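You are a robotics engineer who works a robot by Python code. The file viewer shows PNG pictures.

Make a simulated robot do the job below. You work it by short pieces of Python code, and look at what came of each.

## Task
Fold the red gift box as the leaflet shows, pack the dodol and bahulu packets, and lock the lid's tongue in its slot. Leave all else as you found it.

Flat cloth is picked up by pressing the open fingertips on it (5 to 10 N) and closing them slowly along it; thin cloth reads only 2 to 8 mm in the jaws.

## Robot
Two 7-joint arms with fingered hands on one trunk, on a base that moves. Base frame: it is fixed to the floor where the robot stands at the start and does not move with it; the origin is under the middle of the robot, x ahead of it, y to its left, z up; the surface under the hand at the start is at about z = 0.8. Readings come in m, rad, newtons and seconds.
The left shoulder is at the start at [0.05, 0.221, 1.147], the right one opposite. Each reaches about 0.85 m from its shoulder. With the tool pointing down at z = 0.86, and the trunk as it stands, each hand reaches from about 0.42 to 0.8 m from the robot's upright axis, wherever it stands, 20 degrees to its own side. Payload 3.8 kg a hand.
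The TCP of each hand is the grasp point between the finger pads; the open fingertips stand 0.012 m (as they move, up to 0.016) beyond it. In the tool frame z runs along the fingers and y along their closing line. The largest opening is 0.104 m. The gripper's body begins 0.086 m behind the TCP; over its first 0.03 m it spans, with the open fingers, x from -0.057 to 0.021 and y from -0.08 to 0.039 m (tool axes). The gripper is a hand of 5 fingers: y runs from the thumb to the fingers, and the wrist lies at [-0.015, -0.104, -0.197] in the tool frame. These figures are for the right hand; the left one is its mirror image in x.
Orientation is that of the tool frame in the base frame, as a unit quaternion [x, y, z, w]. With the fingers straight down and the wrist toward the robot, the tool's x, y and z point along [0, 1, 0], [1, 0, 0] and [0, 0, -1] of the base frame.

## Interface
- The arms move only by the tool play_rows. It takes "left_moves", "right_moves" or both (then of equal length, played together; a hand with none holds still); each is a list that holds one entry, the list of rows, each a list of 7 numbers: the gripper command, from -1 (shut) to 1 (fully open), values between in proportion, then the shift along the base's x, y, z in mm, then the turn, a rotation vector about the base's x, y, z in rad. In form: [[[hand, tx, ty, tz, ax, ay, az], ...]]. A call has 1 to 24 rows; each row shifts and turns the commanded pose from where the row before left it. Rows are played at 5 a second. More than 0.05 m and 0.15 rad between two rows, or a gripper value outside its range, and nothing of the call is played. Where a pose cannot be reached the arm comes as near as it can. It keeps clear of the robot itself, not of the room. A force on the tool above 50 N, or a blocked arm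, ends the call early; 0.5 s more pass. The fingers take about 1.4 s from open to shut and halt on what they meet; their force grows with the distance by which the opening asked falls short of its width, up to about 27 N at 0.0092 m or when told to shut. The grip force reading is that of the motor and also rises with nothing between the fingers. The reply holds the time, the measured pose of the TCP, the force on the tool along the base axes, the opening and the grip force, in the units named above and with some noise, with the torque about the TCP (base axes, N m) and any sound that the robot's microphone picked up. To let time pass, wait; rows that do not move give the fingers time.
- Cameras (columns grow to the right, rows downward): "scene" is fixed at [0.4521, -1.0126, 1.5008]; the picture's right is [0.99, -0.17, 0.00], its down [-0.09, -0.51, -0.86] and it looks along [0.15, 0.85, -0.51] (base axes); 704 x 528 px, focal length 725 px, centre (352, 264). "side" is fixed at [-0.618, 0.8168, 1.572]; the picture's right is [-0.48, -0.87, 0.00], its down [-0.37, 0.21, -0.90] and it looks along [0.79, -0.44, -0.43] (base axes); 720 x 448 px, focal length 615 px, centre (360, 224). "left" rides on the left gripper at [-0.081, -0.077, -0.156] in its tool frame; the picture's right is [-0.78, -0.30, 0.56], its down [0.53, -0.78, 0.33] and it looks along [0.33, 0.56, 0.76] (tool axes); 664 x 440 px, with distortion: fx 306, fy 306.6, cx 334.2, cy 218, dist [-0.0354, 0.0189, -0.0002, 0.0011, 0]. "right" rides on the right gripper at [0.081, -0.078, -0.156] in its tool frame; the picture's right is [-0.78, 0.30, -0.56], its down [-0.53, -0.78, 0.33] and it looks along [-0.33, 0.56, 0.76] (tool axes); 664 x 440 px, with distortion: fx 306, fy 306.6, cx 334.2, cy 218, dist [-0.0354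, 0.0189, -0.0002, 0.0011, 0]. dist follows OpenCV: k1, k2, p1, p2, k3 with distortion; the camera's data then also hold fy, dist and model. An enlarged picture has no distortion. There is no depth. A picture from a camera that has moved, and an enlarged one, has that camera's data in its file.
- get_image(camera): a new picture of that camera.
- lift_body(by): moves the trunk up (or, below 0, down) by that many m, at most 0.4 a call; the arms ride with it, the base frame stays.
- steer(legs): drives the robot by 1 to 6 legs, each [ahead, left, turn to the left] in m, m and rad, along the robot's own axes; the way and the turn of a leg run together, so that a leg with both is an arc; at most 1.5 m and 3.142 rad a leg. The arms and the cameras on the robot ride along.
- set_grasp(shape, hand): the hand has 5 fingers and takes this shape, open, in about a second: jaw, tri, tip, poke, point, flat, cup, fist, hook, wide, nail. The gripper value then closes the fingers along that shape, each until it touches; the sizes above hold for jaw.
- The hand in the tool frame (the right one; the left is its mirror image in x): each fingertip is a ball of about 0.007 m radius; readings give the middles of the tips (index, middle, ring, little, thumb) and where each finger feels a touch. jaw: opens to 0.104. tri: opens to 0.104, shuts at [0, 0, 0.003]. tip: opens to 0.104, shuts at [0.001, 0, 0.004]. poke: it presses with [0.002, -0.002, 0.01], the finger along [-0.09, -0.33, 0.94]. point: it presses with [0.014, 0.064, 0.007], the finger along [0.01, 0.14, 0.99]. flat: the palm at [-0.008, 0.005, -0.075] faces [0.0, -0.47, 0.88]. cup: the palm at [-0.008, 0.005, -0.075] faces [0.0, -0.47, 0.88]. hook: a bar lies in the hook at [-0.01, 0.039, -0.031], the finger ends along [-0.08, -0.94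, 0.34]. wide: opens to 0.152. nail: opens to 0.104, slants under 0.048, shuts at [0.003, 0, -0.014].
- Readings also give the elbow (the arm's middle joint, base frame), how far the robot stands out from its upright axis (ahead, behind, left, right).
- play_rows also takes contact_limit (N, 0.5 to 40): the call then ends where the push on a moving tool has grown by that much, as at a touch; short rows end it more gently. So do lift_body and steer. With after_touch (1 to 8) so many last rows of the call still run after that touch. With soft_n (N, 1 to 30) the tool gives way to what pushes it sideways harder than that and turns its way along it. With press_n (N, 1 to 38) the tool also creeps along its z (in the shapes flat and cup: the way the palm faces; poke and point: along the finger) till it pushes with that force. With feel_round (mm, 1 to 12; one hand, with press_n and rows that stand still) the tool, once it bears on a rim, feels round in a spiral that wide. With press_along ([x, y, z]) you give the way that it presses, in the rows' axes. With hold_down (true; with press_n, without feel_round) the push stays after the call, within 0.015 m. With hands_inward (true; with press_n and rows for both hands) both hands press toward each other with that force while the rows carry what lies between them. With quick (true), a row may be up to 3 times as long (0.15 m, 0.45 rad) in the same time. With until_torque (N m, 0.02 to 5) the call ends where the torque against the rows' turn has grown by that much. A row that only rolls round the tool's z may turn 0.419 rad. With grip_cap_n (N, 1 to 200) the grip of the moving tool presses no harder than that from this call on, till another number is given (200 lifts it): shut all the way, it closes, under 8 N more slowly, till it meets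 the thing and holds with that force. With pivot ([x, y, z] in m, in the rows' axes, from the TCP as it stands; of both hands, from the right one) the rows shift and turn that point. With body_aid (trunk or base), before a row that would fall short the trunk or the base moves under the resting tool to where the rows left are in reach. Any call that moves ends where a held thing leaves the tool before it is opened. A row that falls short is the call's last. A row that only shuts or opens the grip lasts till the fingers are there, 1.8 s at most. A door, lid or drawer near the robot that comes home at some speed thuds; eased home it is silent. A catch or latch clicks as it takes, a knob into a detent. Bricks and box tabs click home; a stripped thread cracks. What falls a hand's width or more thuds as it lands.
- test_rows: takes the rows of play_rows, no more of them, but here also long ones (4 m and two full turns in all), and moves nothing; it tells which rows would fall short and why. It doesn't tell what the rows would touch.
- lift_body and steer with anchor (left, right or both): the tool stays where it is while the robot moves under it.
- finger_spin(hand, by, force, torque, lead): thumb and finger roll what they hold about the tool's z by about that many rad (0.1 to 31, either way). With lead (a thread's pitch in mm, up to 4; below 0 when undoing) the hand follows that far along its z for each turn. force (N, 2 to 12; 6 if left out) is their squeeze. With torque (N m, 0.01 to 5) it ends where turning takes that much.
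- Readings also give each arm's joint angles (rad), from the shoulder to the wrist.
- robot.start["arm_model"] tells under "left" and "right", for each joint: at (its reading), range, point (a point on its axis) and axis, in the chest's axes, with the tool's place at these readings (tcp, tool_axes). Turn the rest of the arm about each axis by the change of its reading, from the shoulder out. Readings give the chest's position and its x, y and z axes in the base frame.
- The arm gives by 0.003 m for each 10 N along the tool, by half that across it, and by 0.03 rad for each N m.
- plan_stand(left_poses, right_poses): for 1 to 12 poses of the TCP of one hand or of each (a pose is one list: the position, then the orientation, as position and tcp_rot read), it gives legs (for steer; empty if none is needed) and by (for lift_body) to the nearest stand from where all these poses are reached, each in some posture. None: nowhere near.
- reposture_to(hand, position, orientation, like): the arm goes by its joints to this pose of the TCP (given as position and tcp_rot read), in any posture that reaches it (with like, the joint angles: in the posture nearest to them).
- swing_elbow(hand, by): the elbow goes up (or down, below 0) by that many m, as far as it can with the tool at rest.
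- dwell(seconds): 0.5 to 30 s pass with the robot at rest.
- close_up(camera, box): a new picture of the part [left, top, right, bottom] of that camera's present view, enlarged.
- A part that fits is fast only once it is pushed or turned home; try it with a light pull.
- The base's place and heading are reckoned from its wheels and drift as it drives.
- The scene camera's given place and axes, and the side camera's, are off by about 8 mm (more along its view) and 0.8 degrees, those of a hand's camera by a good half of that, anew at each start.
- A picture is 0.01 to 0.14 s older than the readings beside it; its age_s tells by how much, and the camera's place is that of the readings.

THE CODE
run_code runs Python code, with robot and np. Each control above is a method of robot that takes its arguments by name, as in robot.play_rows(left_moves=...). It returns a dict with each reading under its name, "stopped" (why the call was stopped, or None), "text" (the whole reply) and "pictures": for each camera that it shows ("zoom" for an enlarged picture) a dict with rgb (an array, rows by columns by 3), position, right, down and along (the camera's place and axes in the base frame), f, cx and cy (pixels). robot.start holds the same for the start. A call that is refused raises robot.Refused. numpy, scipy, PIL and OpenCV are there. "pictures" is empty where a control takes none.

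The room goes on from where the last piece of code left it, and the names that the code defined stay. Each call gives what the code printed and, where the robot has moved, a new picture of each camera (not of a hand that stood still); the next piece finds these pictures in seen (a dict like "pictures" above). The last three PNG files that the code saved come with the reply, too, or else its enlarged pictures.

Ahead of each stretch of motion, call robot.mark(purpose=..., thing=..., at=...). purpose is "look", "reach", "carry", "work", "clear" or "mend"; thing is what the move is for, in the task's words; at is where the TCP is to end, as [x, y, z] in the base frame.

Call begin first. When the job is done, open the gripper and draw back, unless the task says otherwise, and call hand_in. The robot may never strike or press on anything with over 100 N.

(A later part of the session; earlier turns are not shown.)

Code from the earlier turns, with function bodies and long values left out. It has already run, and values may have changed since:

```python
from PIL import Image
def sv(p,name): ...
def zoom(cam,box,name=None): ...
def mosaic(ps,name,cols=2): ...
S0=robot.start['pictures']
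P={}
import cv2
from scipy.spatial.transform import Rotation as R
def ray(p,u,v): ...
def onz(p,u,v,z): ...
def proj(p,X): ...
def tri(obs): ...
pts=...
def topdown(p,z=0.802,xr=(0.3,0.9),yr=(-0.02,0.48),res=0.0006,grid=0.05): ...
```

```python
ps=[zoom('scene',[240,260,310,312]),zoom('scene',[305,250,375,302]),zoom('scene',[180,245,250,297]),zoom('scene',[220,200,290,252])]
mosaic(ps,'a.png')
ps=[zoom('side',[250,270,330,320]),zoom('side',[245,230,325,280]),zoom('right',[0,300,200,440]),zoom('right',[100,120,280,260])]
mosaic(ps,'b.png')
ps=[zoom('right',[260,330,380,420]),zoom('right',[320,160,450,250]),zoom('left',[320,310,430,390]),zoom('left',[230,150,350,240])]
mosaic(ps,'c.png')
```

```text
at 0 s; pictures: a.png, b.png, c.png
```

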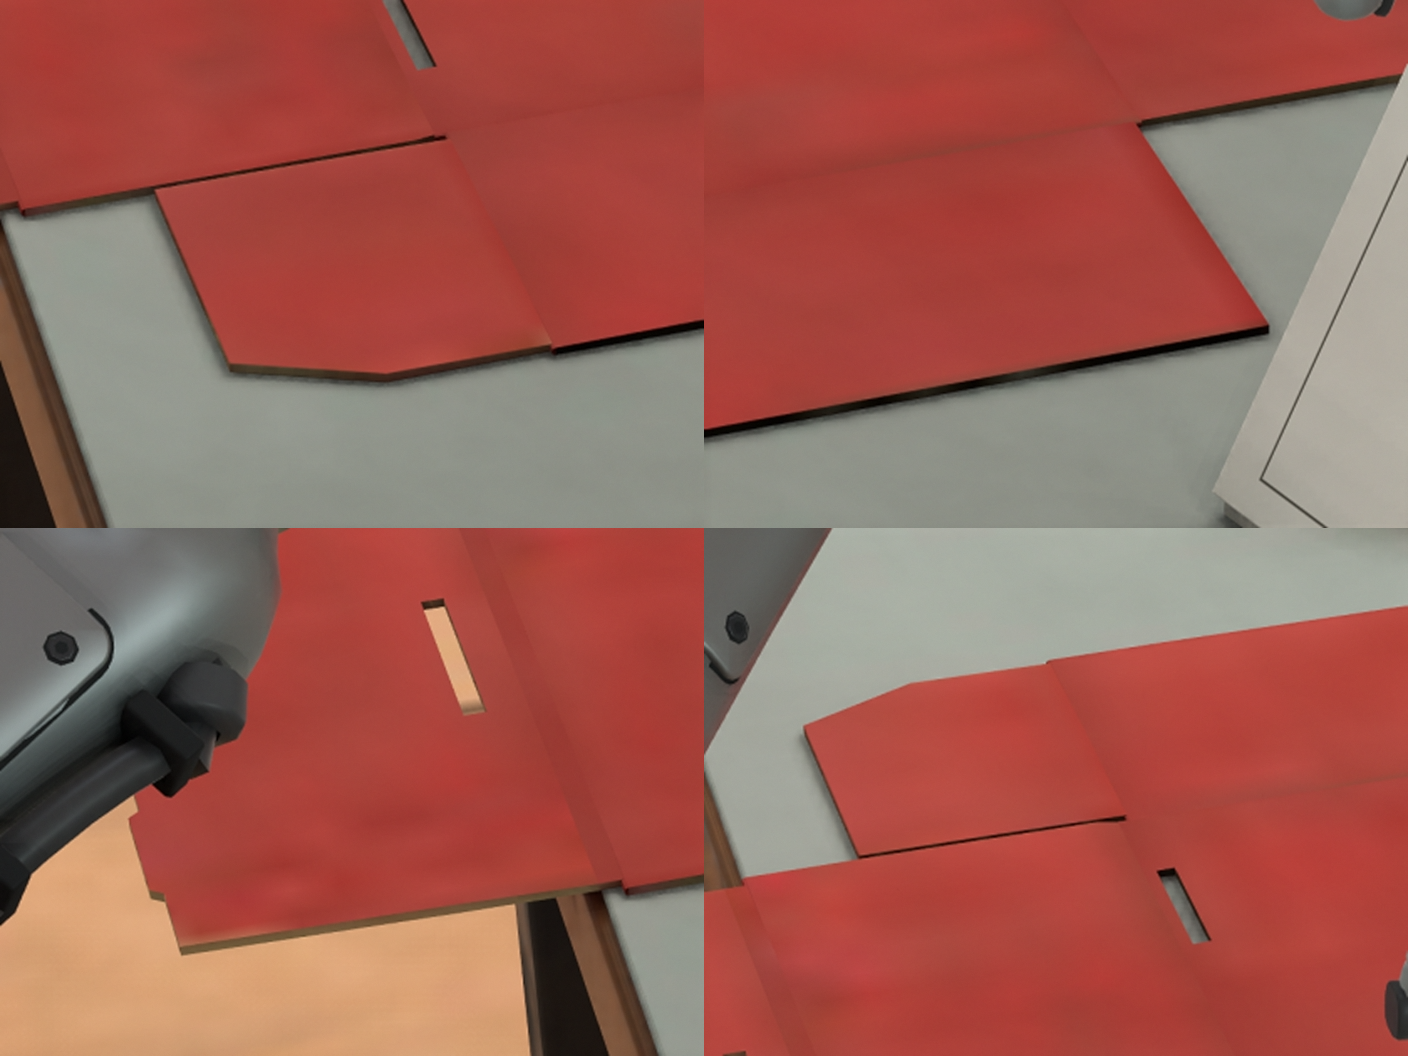

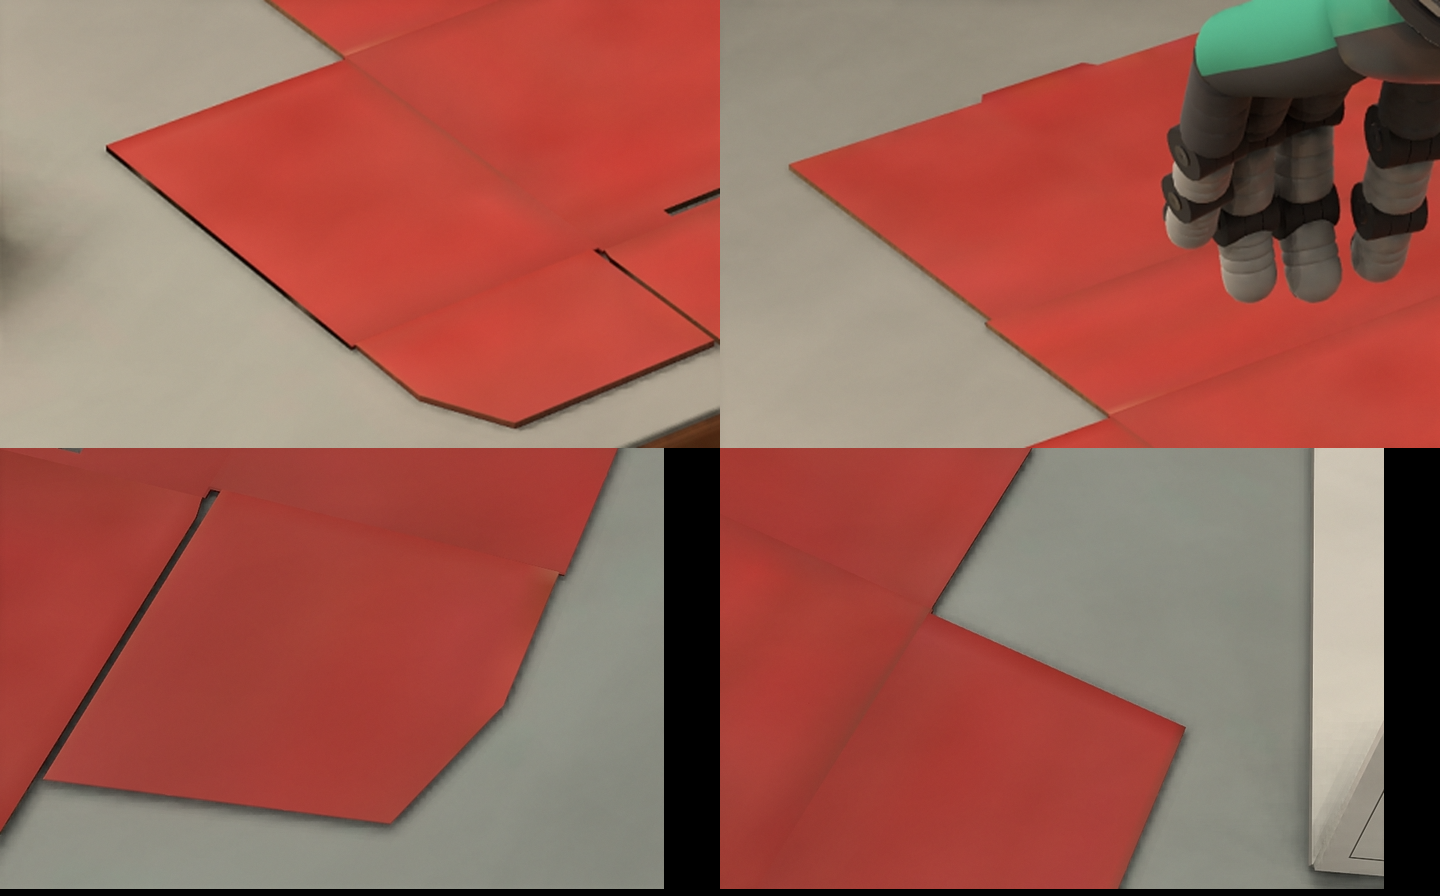

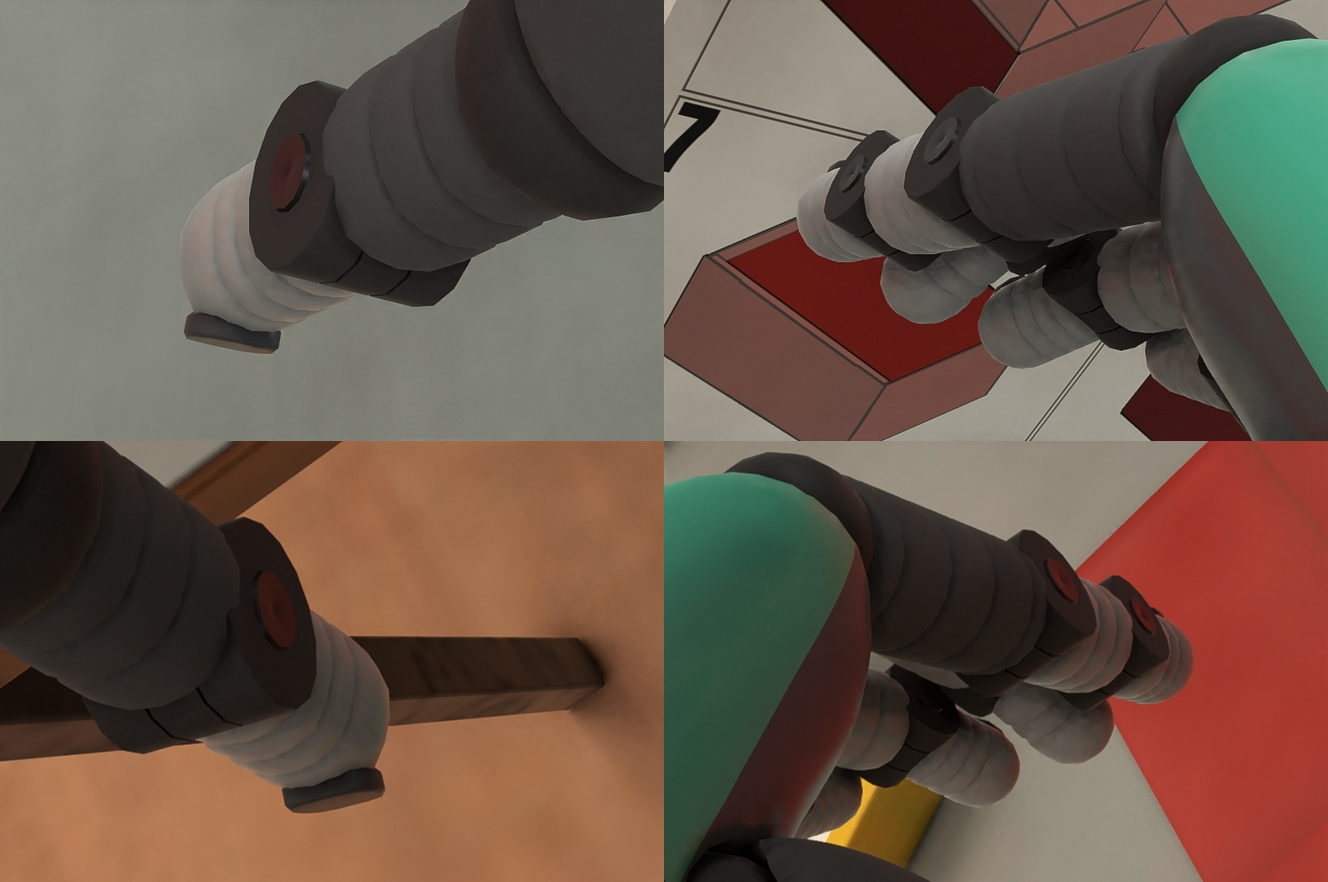

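```python
from scipy.optimize import least_squares
from scipy.ndimage import map_coordinates, gaussian_filter
ST=robot.start
def tiles(cam,box,nx,ny):
    out=[]
    xs=np.linspace(box[0],box[2],nx+1); ys=np.linspace(box[1],box[3],ny+1)
    for i in range(nx):
        for j in range(ny):
            p=dict(zoom(cam,[int(xs[i]),int(ys[j]),int(xs[i+1]),int(ys[j+1])])); p['cam']=cam; out.append(p)
    return out
T0=tiles('scene',[185,200,405,305],2,1)+tiles('side',[245,230,425,335],2,2)+tiles('left',[280,0,664,335],3,3)+tiles('right',[0,0,250,430],2,3)
for p in T0:
    if p['cam'] in('left','right'):
        p['tp']=np.array(ST[p['cam']+'_position']); p['tq']=np.array(ST[p['cam']+'_tcp_rot'])
print(len(T0))
# camera correction: in the camera's own axes (dx,dy,dz, rx,ry,rz)
def corr(p,c):
    q=dict(p); M=np.stack([p['right'],p['down'],p['along']],1)
    q['position']=np.array(p['position'])+M@c[:3]
    M2=M@R.from_rotvec(c[3:]).as_matrix()
    q['right'],q['down'],q['along']=M2[:,0],M2[:,1],M2[:,2]
    return q
dn=['hw','us0','us1','vs','ue','ve0','ve1','uch','vch','uf','hwf','ui','hwi','ub','hwb','ul','hwl','ut','hwt','sv0','sv1','su0','su1','tu0','tu1','tv','utab','tab0','tab1']
d0=dict(hw=0.092,us0=-0.062,us1=0.062,vs=0.165,ue=-0.115,ve0=0.093,ve1=0.163,uch=-0.09,vch=0.151,uf=-0.138,hwf=0.091,ui=-0.216,hwi=0.088,ub=0.128,hwb=0.09,ul=0.25,hwl=0.088,ut=0.254,hwt=0.019,
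 sv0=0.036,sv1=0.067,su0=-0.060,su1=-0.056,tu0=-0.153,tu1=-0.149,tv=0.022,utab=-0.219,tab0=0.038,tab1=0.065)
def outline(d):
    E=[] # (p0,p1,normal pointing out of the red)
    for s in(1,-1):
        def e(a,b,n): E.append((np.array([a[0],a[1]*s]),np.array([b[0],b[1]*s]),np.array([n[0],n[1]*s])))
        e((d['us0'],d['vs']),(d['us1'],d['vs']),(0,1))
        e((d['us1'],d['hw']+.003),(d['us1'],d['vs']),(1,0))
        e((d['ue'],d['ve0']+.002),(d['ue'],d['vch']),(-1,0))
        e((d['uch'],d['ve1']),(d['us0']-.002,d['ve1']),(0,1))
        e((d['ue'],d['vch']),(d['uch'],d['ve1']),(-.45,.9))
        e((d['uf'],d['hwf']),(d['ue']-.002,d['hwf']),(0,1))
        e((d['ui'],d['hwi']),(d['uf']-.003,d['hwi']),(0,1))
        e((d['ui'],0),(d['ui'],d['tab0']-.002),(-1,0))
        e((d['ui'],d['tab1']+.002),(d['ui'],d['hwi']),(-1,0))
        e((d['utab'],d['tab0']+.002),(d['utab'],d['tab1']-.002),(-1,0))
        e((d['us1']+.003,d['hwb']),(d['ub']-.002,d['hwb']),(0,1))
        e((d['ub']+.003,d['hwl']),(d['ul'],d['hwl']),(0,1))
        e((d['ul'],d['hwt']+.003),(d['ul'],d['hwl']),(1,0))
        e((d['ut'],0),(d['ut'],d['hwt']-.002),(1,0))
    return E
def b2w(b,uv,h=0.0):
    uv=np.atleast_2d(uv); c,s=np.cos(b[2]),np.sin(b[2])
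    z=uv[:,2] if uv.shape[1]>2 else np.full(len(uv),h)
    return np.stack([b[0]+c*uv[:,0]-s*uv[:,1],b[1]+s*uv[:,0]+c*uv[:,1],b[3]+z],1)
cams=['scene','side','left','right']
camof={id(P['sc1']):'scene',id(P['si1']):'side',id(P['l1']):'left',id(P['r1']):'right'}
def cpts(d): return {'Rside_back':(d['us1'],-d['vs']),'floor_back_R':(d['us1'],-d['hwb']),'Rear_tip_in':(d['ue'],-d['ve0']),'Rear_tip_out':(d['ue'],-d['vch']),'floor_front_R':(d['us0'],-d['hw']),'floor_front_L':(d['us0'],d['hw']),'Lear_tip_out':(d['ue'],d['vch']),'Lside_back':(d['us1'],d['vs']),'lid_R':(d['ul'],-d['hwl']),'lid_L':(d['ul'],d['hwl']),'floor_back_L':(d['us1'],d['hwb'])}
sig={'scene':[.008,.008,.012,.014,.014,.014],'side':[.008,.008,.012,.014,.014,.014],'left':[.004,.004,.006,.008,.008,.008],'right':[.004,.004,.006,.008,.008,.008]}
def unpack(x):
    return x[:4],{c:x[4+6*i:10+6*i] for i,c in enumerate(cams)},dict(zip(dn,x[28:]))
x0=np.r_[0.582,0.222,0.148,0.8,np.zeros(24),[d0[k] for k in dn]]
def prior(x):
    b,C,d=unpack(x)
    return np.r_[np.concatenate([C[c]/sig[c] for c in cams]),(x[28:]-x0[28:])/0.004,(b[3]-0.8)/0.004,(d['us0']+d['us1'])/0.0001]
def f1(x):
    b,C,d=unpack(x); r=[]; cp=cpts(d)
    for k,o in pts.items():
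        for p,u,v in o:
            r+=list((proj(corr(p,C[camof[id(p)]]),b2w(b,cp[k],0.002))[0]-[u,v])/1.0)
    return np.r_[r,prior(x)]
s=least_squares(f1,x0,loss='soft_l1'); x1=s.x
b,C,d=unpack(x1); print(b,C,{k:round(v,4) for k,v in d.items()}); print(np.round(f1(x1)[:64],1))
```

```text
21
[0.5797 0.2126 0.1456 0.8003] {'scene': array([ 0.0001,  0.0027, -0.0078, -0.003 ,  0.007 ,  0.0054]), 'side': array([0.0078, 0.0003, 0.0187, 0.0021, 0.0051, 0.007 ]), 'left': array([-0.0005,  0.0015, -0.0073, -0.0031,  0.0019,  0.0062]), 'right': array([-0.0018, -0.0032,  0.0027,  0.0029,  0.0007,  0.002 ])} {'hw': np.float64(0.0916), 'us0': np.float64(-0.0622), 'us1': np.float64(0.0622), 'vs': np.float64(0.1652), 'ue': np.float64(-0.1156), 've0': np.float64(0.0927), 've1': np.float64(0.163), 'uch': np.float64(-0.09), 'vch': np.float64(0.1528), 'uf': np.float64(-0.138), 'hwf': np.float64(0.091), 'ui': np.float64(-0.216), 'hwi': np.float64(0.088), 'ub': np.float64(0.128), 'hwb': np.float64(0.0914), 'ul': np.float64(0.25), 'hwl': np.float64(0.0866), 'ut': np.float64(0.254), 'hwt': np.float64(0.019), 'sv0': np.float64(0.036), 'sv1': np.float64(0.067), 'su0': np.float64(-0.06), 'su1': np.float64(-0.056), 'tu0': np.float64(-0.153), 'tu1': np.float64(-0.149), 'tv': np.float64(0.022), 'utab': np.float64(-0.219), 'tab0': np.float64(0.038), 'tab1': np.float64(0.065)}
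[ 1.  -0.6  0.2 -0.5 -1.1  0.2 -0.2  0.8 -1.1 -1.1  0.4 -0.3 -0.7  0.6
  0.7  0.  -0.7  0.8 -0.2 -0.3 -1.2  0.1  0.2 -0.7  0.6 -0.1  0.   0.1
  0.3  0.4  0.6  0.2 -0.3  0.1  0.3  0.4  0.9 -0.5 -0.6 -0.   0.6 -0.7
 -0.3 -0.9  0.2  0.2 -7.   6.2  0.2 -0.8  0.1  0.3  0.3  0.5  0.2 -0.5
 -0.1 -0.1 -0.8 -0.3 -0.2  0.9  1.5  0.4]
at 0 s; pictures: 050_zoom.png, 051_zoom.png, 052_zoom.png
```

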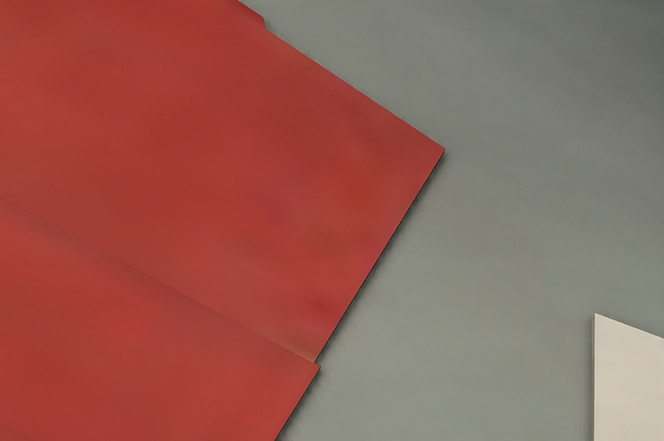

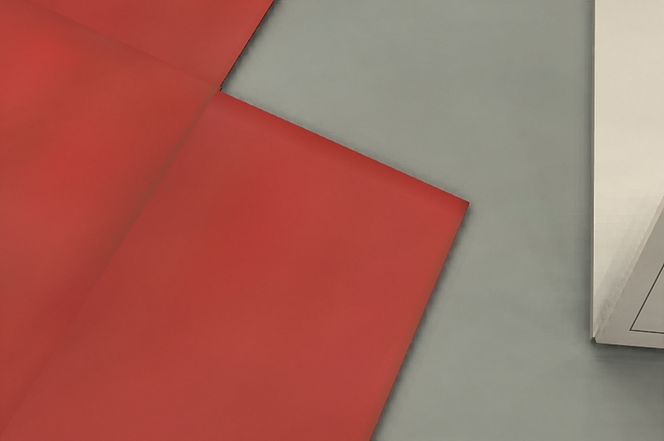

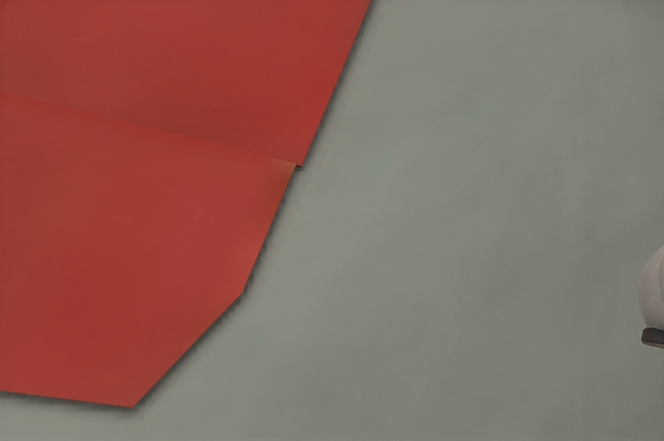

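```python
def redimg(p):
    if 'red' not in p:
        a=np.asarray(p['rgb']).astype(float); p['red']=gaussian_filter(a[...,0]-a[...,1],0.8)
    return p['red']
def edge_obs(p,pc,b,d,w=0.003,step=0.004):
    I=redimg(p); H,W=I.shape; out=[]
    for k,(a,c,n) in enumerate(outline(d)):
        L=np.linalg.norm(c-a); m=max(2,int(L/step))
        for t in (np.arange(m)+.5)/m:
            q=a+t*(c-a); ss=np.linspace(-w,w,61)
            uv=proj(pc,b2w(b,q+ss[:,None]*n,0.002))
            if uv[:,0].min()<2 or uv[:,1].min()<2 or uv[:,0].max()>W-3 or uv[:,1].max()>H-3: continue
            pr=map_coordinates(I,[uv[:,1],uv[:,0]],order=1)
            hi=pr[:8].mean(); lo=pr[-8:].min()
            if hi<85 or pr[-8:].mean()>hi-45: continue
            th=hi-0.5*(hi-max(lo,0)) if lo>25 else hi*0.58
            i=np.argmax(pr<th)
            if i<5 or i>55: continue
            fr=(pr[i-1]-th)/(pr[i-1]-pr[i]); out.append((k,uv[i-1]+fr*(uv[i]-uv[i-1])))
    return out
def edge_res(pc,obs,b,E):
    if not obs: return np.zeros(0)
    ks=np.array([o[0] for o in obs]); uv=np.array([o[1] for o in obs])
    A=proj(pc,b2w(b,np.array([e[0] for e in E]),0.002))[ks]; B=proj(pc,b2w(b,np.array([e[1] for e in E]),0.002))[ks]
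    t=B-A; t/=np.linalg.norm(t,axis=1)[:,None]+1e-9
    return (uv-A)[:,0]*t[:,1]-(uv-A)[:,1]*t[:,0]
x=x1.copy()
for it in range(3):
    b,C,d=unpack(x)
    OB=[edge_obs(p,corr(p,C[p['cam']]),b,d,w=[0.005,0.003,0.0025][it]) for p in T0]
    def f2(x):
        b,C,d=unpack(x); E=outline(d)
        return np.r_[np.concatenate([edge_res(corr(p,C[p['cam']]),o,b,E)/1.5 for p,o in zip(T0,OB)]),prior(x)]
    s=least_squares(f2,x,loss='soft_l1',x_scale=0.005); x=s.x
    print(sum(map(len,OB)),np.median(abs(f2(x))))
b,C,d=unpack(x); print(b,C,{k:float(round(v,4)) for k,v in d.items()})
x2=x.copy()
def tipsw(r,h):
    return np.array(r[h+'_position'])+R.from_quat(r[h+'_tcp_rot']).apply(np.array(r[h+'_fingertips']))
def drawballs(p,pc,X,rad=0.007):
    im=np.ascontiguousarray(np.asarray(p['rgb']).astype(np.uint8)).copy()
    for Xi,uv in zip(X,proj(pc,X)):
        z=(Xi-pc['position'])@pc['along']
        if z>0.02 and abs(uv).max()<5000:
            th=np.linspace(0,2*np.pi,40); dv=(Xi-pc['position']); dv/=np.linalg.norm(dv); e1=np.cross(dv,[0.1,0.2,1]); e1/=np.linalg.norm(e1); e2=np.cross(dv,e1)
            c=proj(pc,Xi+rad*(np.cos(th)[:,None]*e1+np.sin(th)[:,None]*e2))
            cv2.polylines(im,[(c*16).astype(np.int32)],True,(0,255,255),1,cv2.LINE_AA,4)
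    return {'rgb':im}
FT=[]
for cam,box,h in [('scene',[280,205,390,285],'right'),('scene',[140,120,240,195],'left'),('side',[285,225,365,275],'left'),('side',[375,165,455,225],'right'),('right',[270,160,440,410],'right'),('left',[230,160,400,400],'left')]:
    p=dict(zoom(cam,box)); p['cam']=cam; p['h']=h; FT.append(p)
mosaic([drawballs(p,corr(p,C[p['cam']]),tipsw(ST,p['h'])) for p in FT[:4]],'a.png')
mosaic([drawballs(p,corr(p,C[p['cam']]),tipsw(ST,p['h'])) for p in FT[4:]],'b.png')
```

```text
1057 0.11372002647000676
1071 0.10380544756599028
1079 0.09902319788006916
[0.5768 0.2142 0.1492 0.8004] {'scene': array([-0.0026,  0.0054, -0.0056, -0.0007,  0.0077,  0.0043]), 'side': array([ 0.0068, -0.0005,  0.0199,  0.0004,  0.005 ,  0.0036]), 'left': array([-0.0005,  0.0019, -0.0066, -0.007 ,  0.0029,  0.0072]), 'right': array([-0.001 , -0.0047,  0.0032, -0.0031, -0.0092, -0.0024])} {'hw': 0.092, 'us0': -0.0624, 'us1': 0.0624, 'vs': 0.1658, 'ue': -0.1146, 've0': 0.093, 've1': 0.1645, 'uch': -0.0897, 'vch': 0.1525, 'uf': -0.138, 'hwf': 0.0914, 'ui': -0.2167, 'hwi': 0.0871, 'ub': 0.128, 'hwb': 0.0904, 'ul': 0.2494, 'hwl': 0.0879, 'ut': 0.2537, 'hwt': 0.019, 'sv0': 0.036, 'sv1': 0.067, 'su0': -0.06, 'su1': -0.056, 'tu0': -0.153, 'tu1': -0.149, 'tv': 0.022, 'utab': -0.219, 'tab0': 0.038, 'tab1': 0.065}
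at 0 s; pictures: a.png, b.png
```

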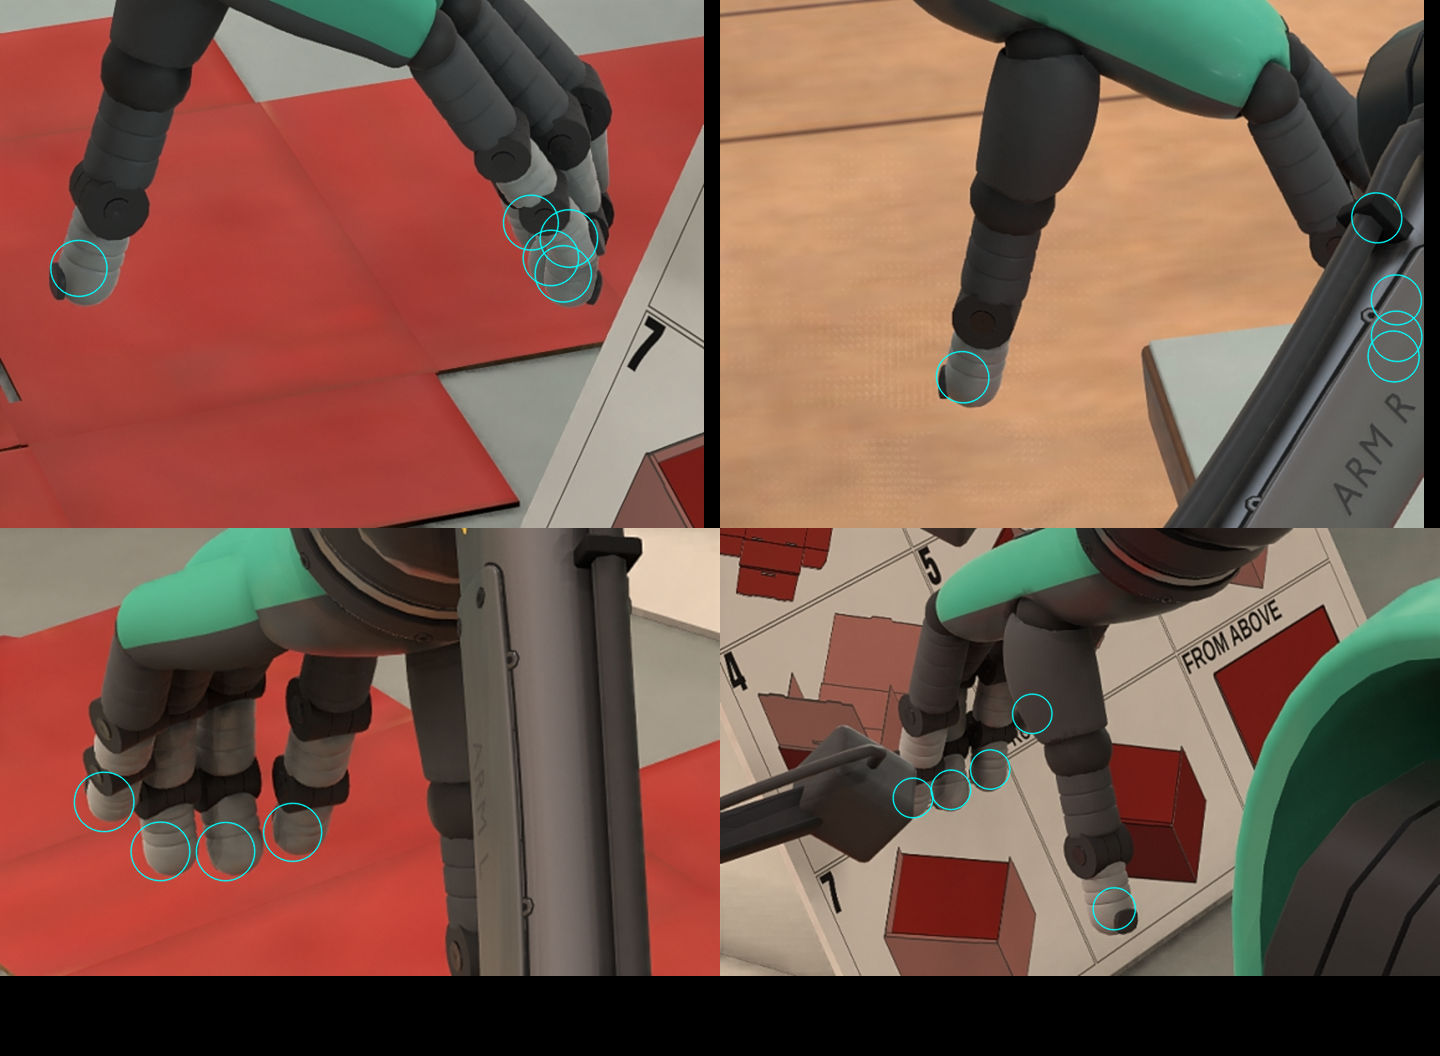

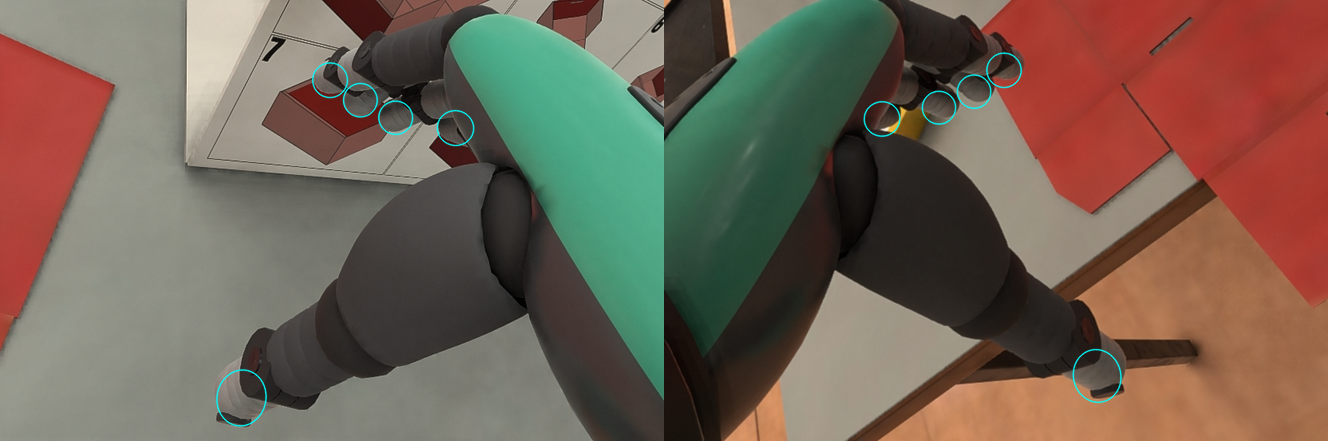

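```python
fo=[(0,4,90,277),(0,2,567,279),(1,4,252,381),(2,3,111,272),(2,2,167,323),(2,1,236,323),(2,0,298,303),(3,4,391,384),(3,0,197,269),(3,1,232,263),(4,4,238,388),(4,1,360,95),(4,2,394,114),(5,4,439,373),(5,2,274,105),(5,1,310,88)]
def ftres(C):
    r=[]
    for i,k,u,v in fo:
        p=FT[i]; pc=corr(p,C[p['cam']]); X=tipsw(ST,p['h'])[k]; z=(X-pc['position'])@pc['along']
        r+=list((proj(pc,X)[0]-[u,v])*z/p['f']/0.001)
    return np.array(r)
def f3(x):
    return np.r_[f2(x),ftres(unpack(x)[1])]
s=least_squares(f3,x2,loss='soft_l1',x_scale=0.005); x3=s.x
b,C,d=unpack(x3); print(b,C,{k:float(round(v,4)) for k,v in d.items()}); print(ftres(C).round(1))
B0=b.copy(); C0={k:v.copy() for k,v in C.items()}
def boxview(ps,b,C,ur,vr,res=0.0003,h=0.002,grid=0.01):
    us=np.arange(ur[1],ur[0],-res); vs=np.arange(vr[1],vr[0],-res)
    U,V=np.meshgrid(us,vs,indexing='ij'); X=b2w(b,np.stack([U.ravel(),V.ravel()],1),h)
    out=np.zeros(U.shape+(3,),np.uint8)
    for p in ps:
        uv=proj(corr(p,C[p['cam']]),X).astype(np.float32); H,W=p['rgb'].shape[:2]
        im=cv2.remap(np.asarray(p['rgb']).astype(np.uint8),uv[:,0].reshape(U.shape),uv[:,1].reshape(U.shape),cv2.INTER_LINEAR)
        m=((uv[:,0]>1)&(uv[:,1]>1)&(uv[:,0]<W-2)&(uv[:,1]<H-2)).reshape(U.shape); out[m]=im[m]
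    for k in range(int(np.ceil(ur[0]/grid)),int(ur[1]/grid)+1):
        r=int(round((ur[1]-k*grid)/res)); cv2.line(out,(0,r),(10,r),(255,255,0),1); cv2.putText(out,'%d'%round(k*grid*1000),(12,r+4),0,0.35,(255,255,0),1)
    for k in range(int(np.ceil(vr[0]/grid)),int(vr[1]/grid)+1):
        c=int(round((vr[1]-k*grid)/res)); cv2.line(out,(c,0),(c,10),(255,255,0),1); cv2.putText(out,'%d'%round(k*grid*1000),(c-12,22),0,0.35,(255,255,0),1)
    return out
im=boxview([p for p in T0 if p['cam']=='left'],b,C,(-0.23,-0.03),(-0.13,0.13),res=0.0002)
im=np.clip((im.astype(float)-40)*1.4,0,255).astype(np.uint8); Image.fromarray(im).save('a.png')
SC=dict(S0['scene']);SC['cam']='scene';SI=dict(S0['side']);SI['cam']='side'
Image.fromarray(boxview([SI],b,C,(-0.25,0.55),(-0.5,0.6),res=0.001,grid=0.05,h=0)).save('b.png')
Image.fromarray(boxview([SC],b,C,(-0.25,0.55),(-0.7,0.4),res=0.001,grid=0.05,h=0)).save('c.png')
```

```text
[0.5758 0.2153 0.1467 0.801 ] {'scene': array([-0.0067,  0.0042, -0.0089, -0.0009,  0.0099,  0.0055]), 'side': array([ 0.0032, -0.0006,  0.0148,  0.0006,  0.0072,  0.0046]), 'left': array([-0.002 ,  0.0037, -0.0079, -0.0055,  0.0035,  0.009 ]), 'right': array([-0.0008, -0.0043,  0.0014, -0.0044, -0.0109,  0.0007])} {'hw': 0.092, 'us0': -0.0625, 'us1': 0.0625, 'vs': 0.1662, 'ue': -0.1149, 've0': 0.093, 've1': 0.1648, 'uch': -0.0899, 'vch': 0.1529, 'uf': -0.138, 'hwf': 0.0916, 'ui': -0.2172, 'hwi': 0.0872, 'ub': 0.128, 'hwb': 0.0906, 'ul': 0.2501, 'hwl': 0.0881, 'ut': 0.2544, 'hwt': 0.019, 'sv0': 0.036, 'sv1': 0.067, 'su0': -0.06, 'su1': -0.056, 'tu0': -0.153, 'tu1': -0.149, 'tv': 0.022, 'utab': -0.2195, 'tab0': 0.038, 'tab1': 0.065}
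[-1.1 -1.2  0.5 -0.5 -1.2  0.4 -0.5  0.4 -0.5  0.  -1.5  0.  -0.4  0.2
  0.6 -1.1 -1.9  0.5 -1.  -0.3  1.4  0.9 -0.1  1.2  0.4  0.5 -0.4 -1.5
  1.9 -0.4  1.4  0. ]
at 0 s; pictures: a.png, b.png, c.png
```

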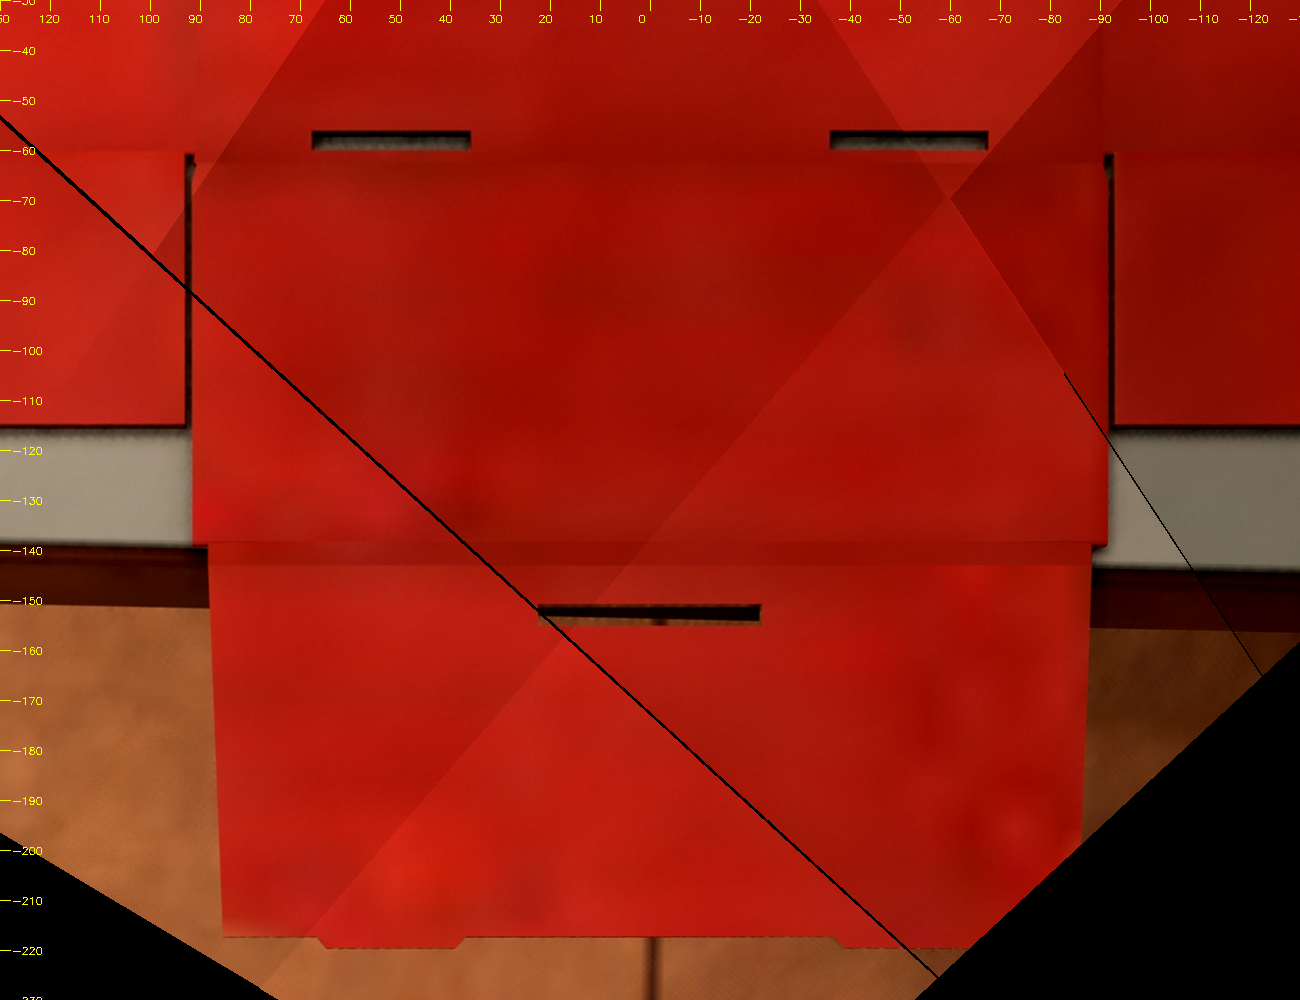

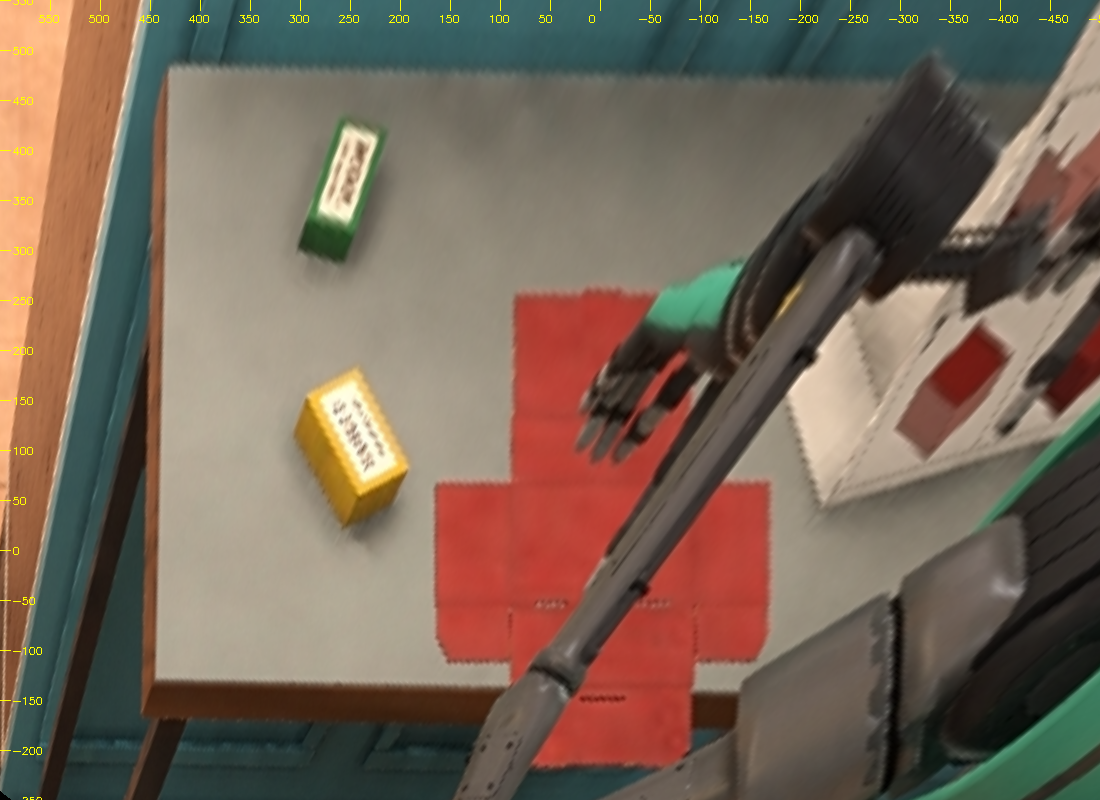

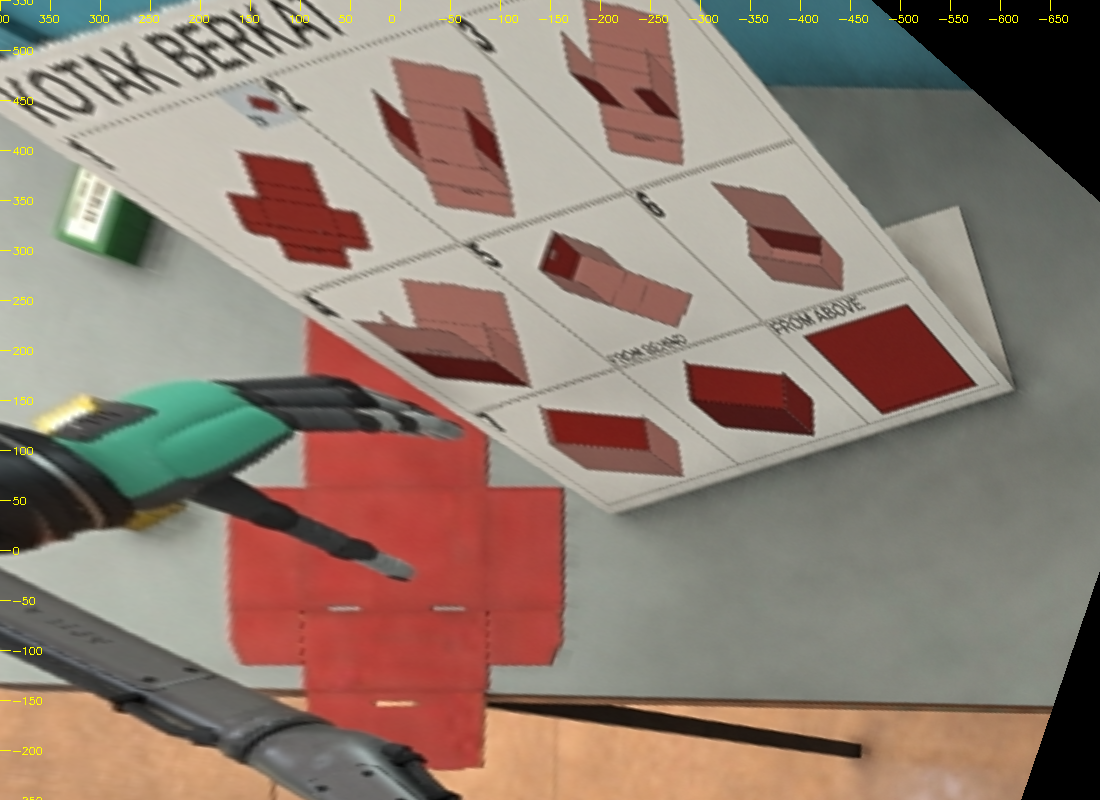

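```python
AM=robot.start['arm_model']
def fk(h,q):
    m=AM[h]; Rm=np.eye(3); t=np.zeros(3); pts_=[]
    for i in range(7):
        a=np.array(m['axis'][i]); a/=np.linalg.norm(a); p=np.array(m['point'][i]); pts_.append(Rm@p+t)
        Ri=R.from_rotvec(a*(q[i]-m['at'][i])).as_matrix()
        t=t+Rm@(p-Ri@p); Rm=Rm@Ri
    return Rm@np.array(m['tcp'])+t, Rm@np.array(m['tool_axes']).T, np.array(pts_)
def ik(h,pos,Rt,q0):
    rg=np.array(AM[h]['range'])
    def f(q):
        p,M,_=fk(h,q); mid=(rg[:,0]+rg[:,1])/2; half=(rg[:,1]-rg[:,0])/2
        return np.r_[(p-pos)*100,R.from_matrix(M@Rt.T).as_rotvec()*10,0.1*((q-mid)/half)**3,0.01*(q-q0)]
    s=least_squares(f,np.clip(q0,rg[:,0]+.02,rg[:,1]-.02),bounds=(rg[:,0]+.01,rg[:,1]-.01))
    r=f(s.x); return s.x,np.linalg.norm(r[:3])/100,np.linalg.norm(r[3:6])/10
R0=np.array([[0,1,0],[1,0,0],[0,0,-1.]]).T
def rot(ax,deg): 
    return R.from_rotvec(np.array({'x':[1,0,0],'y':[0,1,0],'z':[0,0,1]}[ax])*np.radians(deg)).as_matrix()
def ori(yaw=0,pitch=0,roll=0):
    # yaw about up; pitch>0 lifts the finger side (wrist sinks); roll>0 swings the tool's z to the left of its heading
    return rot('z',yaw)@rot('y',-pitch)@rot('x',roll)@R0
CH=np.array(ST['chest axes']).T; CP=np.array([0.0104,0,1.1529])
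def check(stand,h,p,M,dz=0):
    pb=np.array([p[0]-stand[0],p[1]-stand[1],p[2]+0.801-dz])
    q,ep,er=ik(h,CH.T@(pb-CP),CH.T@M,np.array(AM[h]['at']) if h=='right' else np.array(AM['right']['at'])*[1,1,-1,1,-1,1,-1])
    el=CH@fk(h,q)[2][3]+CP
    return q.round(2),round(ep,3),round(er,2),(el+[stand[0],stand[1],dz-0.801]).round(2)
poses=[('hold R','right',(0.05,-0.08,0.012),ori(90)),('hold R75','right',(0.05,-0.08,0.012),ori(75)),('hold L','left',(0.05,0.08,0.012),ori(-90)),
('scoop R','right',(-0.03,-0.15,0.005),ori(90,12)),('over R','right',(-0.03,-0.04,0.06),ori(90,12)),
('ear L0','left',(-0.10,0.092,0.045),ori(-90)),('ear L1','left',(-0.05,0.055,0.045),ori(20)),
('front0','left',(-0.225,0.07,-0.012),ori(0,0,-60)),('front1','left',(-0.135,0.02,0.12),ori(0,0,0)),('front2','left',(-0.06,0.0,0.04),ori(0,0,0))]
for su in(-0.58,-0.54,-0.5):
    print('stand',su)
    for n,h,p,M in poses: print('  ',n,*check((su,0),h,p,M))
```

```text
stand -0.58
   hold R [ 1.33  0.19 -1.    0.56  1.6  -1.34 -1.39] 0.0 0.0 [-0.25 -0.25  0.25]
   hold R75 [ 1.22  0.34 -0.99  0.89  1.5  -1.18 -1.  ] 0.0 0.0 [-0.27 -0.29  0.23]
   hold L [ 1.3   0.18 -0.91  0.57  1.51 -1.36 -1.39] 0.0 0.0 [-0.26  0.25  0.25]
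   scoop R [ 0.97  0.63 -0.8   1.19  1.76 -1.33 -1.35] 0.0 0.0 [-0.33 -0.38  0.19]
   over R [ 1.09  0.5  -0.91  1.3   1.69 -1.24 -1.07] 0.0 0.0 [-0.3  -0.34  0.21]
   ear L0 [ 1.05  0.76 -1.01  1.68  1.59 -1.24 -0.86] 0.0 0.0 [-0.34  0.4   0.22]
   ear L1 [ 1.44  0.51 -1.57  1.79  0.67 -1.55  1.67] 0.0 0.0 [-0.27  0.34  0.27]
   front0 [-0.17  1.02 -0.51  2.18  0.87 -0.16  0.96] 0.0 0.0 [-0.56  0.46  0.18]
   front1 [ 1.71  0.6  -1.66  2.16  0.87 -1.51  1.61] 0.0 0.0 [-0.27  0.36  0.34]
   front2 [ 1.28  0.46 -1.42  1.79  0.56 -1.44  1.33] 0.0 0.0 [-0.28  0.32  0.24]
stand -0.54
   hold R [ 1.22  0.4  -1.05  1.    1.62 -1.29 -1.19] 0.0 0.0 [-0.24 -0.31  0.23]
   hold R75 [ 1.14  0.49 -1.02  1.19  1.48 -1.15 -0.85] 0.0 0.0 [-0.26 -0.34  0.21]
   hold L [ 1.19  0.39 -0.98  1.    1.56 -1.32 -1.18] 0.0 0.0 [-0.24  0.31  0.22]
   scoop R [ 0.85  0.74 -0.77  1.42  1.77 -1.28 -1.27] 0.0 0.0 [-0.33 -0.4   0.19]
   over R [ 1.01  0.6  -0.9   1.52  1.68 -1.2  -0.98] 0.0 0.0 [-0.29 -0.37  0.2 ]
   ear L0 [ 0.98  0.85 -0.99  1.86  1.57 -1.21 -0.78] 0.0 0.0 [-0.32  0.42  0.22]
   ear L1 [ 0.5   0.08 -0.63  1.94 -0.27 -1.81  0.87] 0.0 0.0 [-0.37  0.23  0.08]
   front0 [-0.37  1.03 -0.42  2.27  0.68 -0.12  1.08] 0.0 0.0 [-0.55  0.47  0.19]
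   front1 [ 0.43 -0.   -0.68  2.28 -0.24 -1.99  0.54] 0.0 0.0 [-0.38  0.2   0.07]
   front2 [ 1.31  0.5  -1.5   1.94  0.56 -1.49  1.44] 0.0 0.0 [-0.24  0.34  0.24]
stand -0.5
   hold R [ 1.15  0.54 -1.07  1.27  1.61 -1.24 -1.06] 0.0 0.0 [-0.22 -0.35  0.22]
   hold R75 [ 1.08  0.61 -1.03  1.43  1.46 -1.12 -0.73] 0.0 0.0 [-0.24 -0.37  0.21]
   hold L [ 1.1   0.52 -1.    1.27  1.56 -1.28 -1.06] 0.0 0.0 [-0.22  0.34  0.21]
   scoop R [ 0.72  0.84 -0.71  1.61  1.76 -1.23 -1.21] 0.0 0.0 [-0.32 -0.42  0.18]
   over R [ 0.93  0.7  -0.9   1.71  1.65 -1.15 -0.89] 0.0 0.0 [-0.27 -0.39  0.19]
   ear L0 [ 0.9   0.93 -0.96  2.02  1.53 -1.17 -0.71] 0.0 0.0 [-0.3   0.44  0.22]
   ear L1 [ 0.33 -0.01 -0.6   2.08 -0.43 -1.81  0.76] 0.0 0.0 [-0.37  0.2   0.06]
   front0 [-0.6   1.02 -0.31  2.33  0.58 -0.07  1.08] 0.0 0.0 [-0.54  0.46  0.21]
   front1 [ 0.22 -0.14 -0.71  2.4  -0.5  -1.97  0.37] 0.0 0.0 [-0.41  0.16  0.06]
   front2 [ 1.36  0.53 -1.58  2.07  0.56 -1.54  1.56] 0.0 0.0 [-0.2   0.34  0.25]
at 0 s; pictures: none, as the robot has not moved
```

```python
def w2b(b,X):
    X=np.atleast_2d(X)-[b[0],b[1],b[3]]; c,s=np.cos(b[2]),np.sin(b[2])
    return np.stack([c*X[:,0]+s*X[:,1],-s*X[:,0]+c*X[:,1],X[:,2]],1)
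sc=corr(S0['scene'],C0['scene']); si=corr(S0['side'],C0['side']); si2=corr(P['si2'],C0['side'])
for n,o in {'TL':[(sc,428,139),(si,345,141)],'BL':[(sc,356,298),(si,391,245)],'TR':[(sc,653,237),(si,424,110)]}.items():
    X,e=tri(o); print(n,X,w2b(B0,X),e)
# packets from the side zoom: bottom corners on the table, top corners above them
def packet(pc,top,bot,z0):
    def f(x):
        c,s=np.cos(x[2]),np.sin(x[2]); L,W,H=x[3:6]
        cs=np.array([[-L/2,W/2],[-L/2,-W/2],[L/2,-W/2],[L/2,W/2]]); xy=cs@np.array([[c,s],[-s,c]])+x[:2]
        r=[]
        for i,uv in top.items(): r+=list(proj(pc,[*xy[i],z0+H])[0]-uv)
        for i,uv in bot.items(): r+=list(proj(pc,[*xy[i],z0])[0]-uv)
        return r
    X=onz(pc,*np.mean(list(top.values()),0),z0+0.02)
    s=least_squares(f,[X[0],X[1],0.2,0.09,0.05,0.02]); return s.x,np.round(s.fun,1)
bah,e=packet(si2,{0:(453,354),1:(513,302),2:(340,258),3:(275,308)},{0:(454,392),1:(515,340),3:(279,346)},B0[3]); print(bah,e,w2b(B0,[bah[0],bah[1],0.8]))
dod,e=packet(si2,{0:(145,181),1:(235,168),2:(217,90),3:(133,102)},{0:(148,207),1:(238,193)},B0[3]); print(dod,e,w2b(B0,[dod[0],dod[1],0.8]))
im=boxview([p for p in T0 if p['cam']=='right'],B0,C0,(0.03,0.27),(-0.18,0.06),res=0.00025)
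im=np.clip((im.astype(float)-40)*1.6,0,255).astype(np.uint8); Image.fromarray(im).save('a.png')
```

```text
TL [0.7759 0.0699 1.0666] [[ 0.1767 -0.1731  0.2655]] [0.0033, 0.0033]
BL [0.6418 0.0064 0.8051] [[ 0.0347 -0.2163  0.0041]] [0.0011, 0.0011]
TR [ 0.9585 -0.3089  1.0635] [[ 0.3019 -0.5745  0.2624]] [0.0017, 0.0017]
[0.6169 0.4819 0.6351 0.1089 0.055  0.0228] [-1.7 -0.  -0.5 -0.1 -0.4  0.6 -0.3 -0.1  1.3  0.5  0.9 -0.4  0.7 -0.4] [[ 0.0796  0.2578 -0.001 ]]
[ 0.8743  0.5261 -0.1714  0.105   0.0494  0.0165] [-0.2  0.6 -0.6 -0.4  0.6 -0.3 -0.4  0.3  0.7  0.1 -0.1 -0.2] [[ 0.3408  0.2638 -0.001 ]]
at 0 s; pictures: a.png
```

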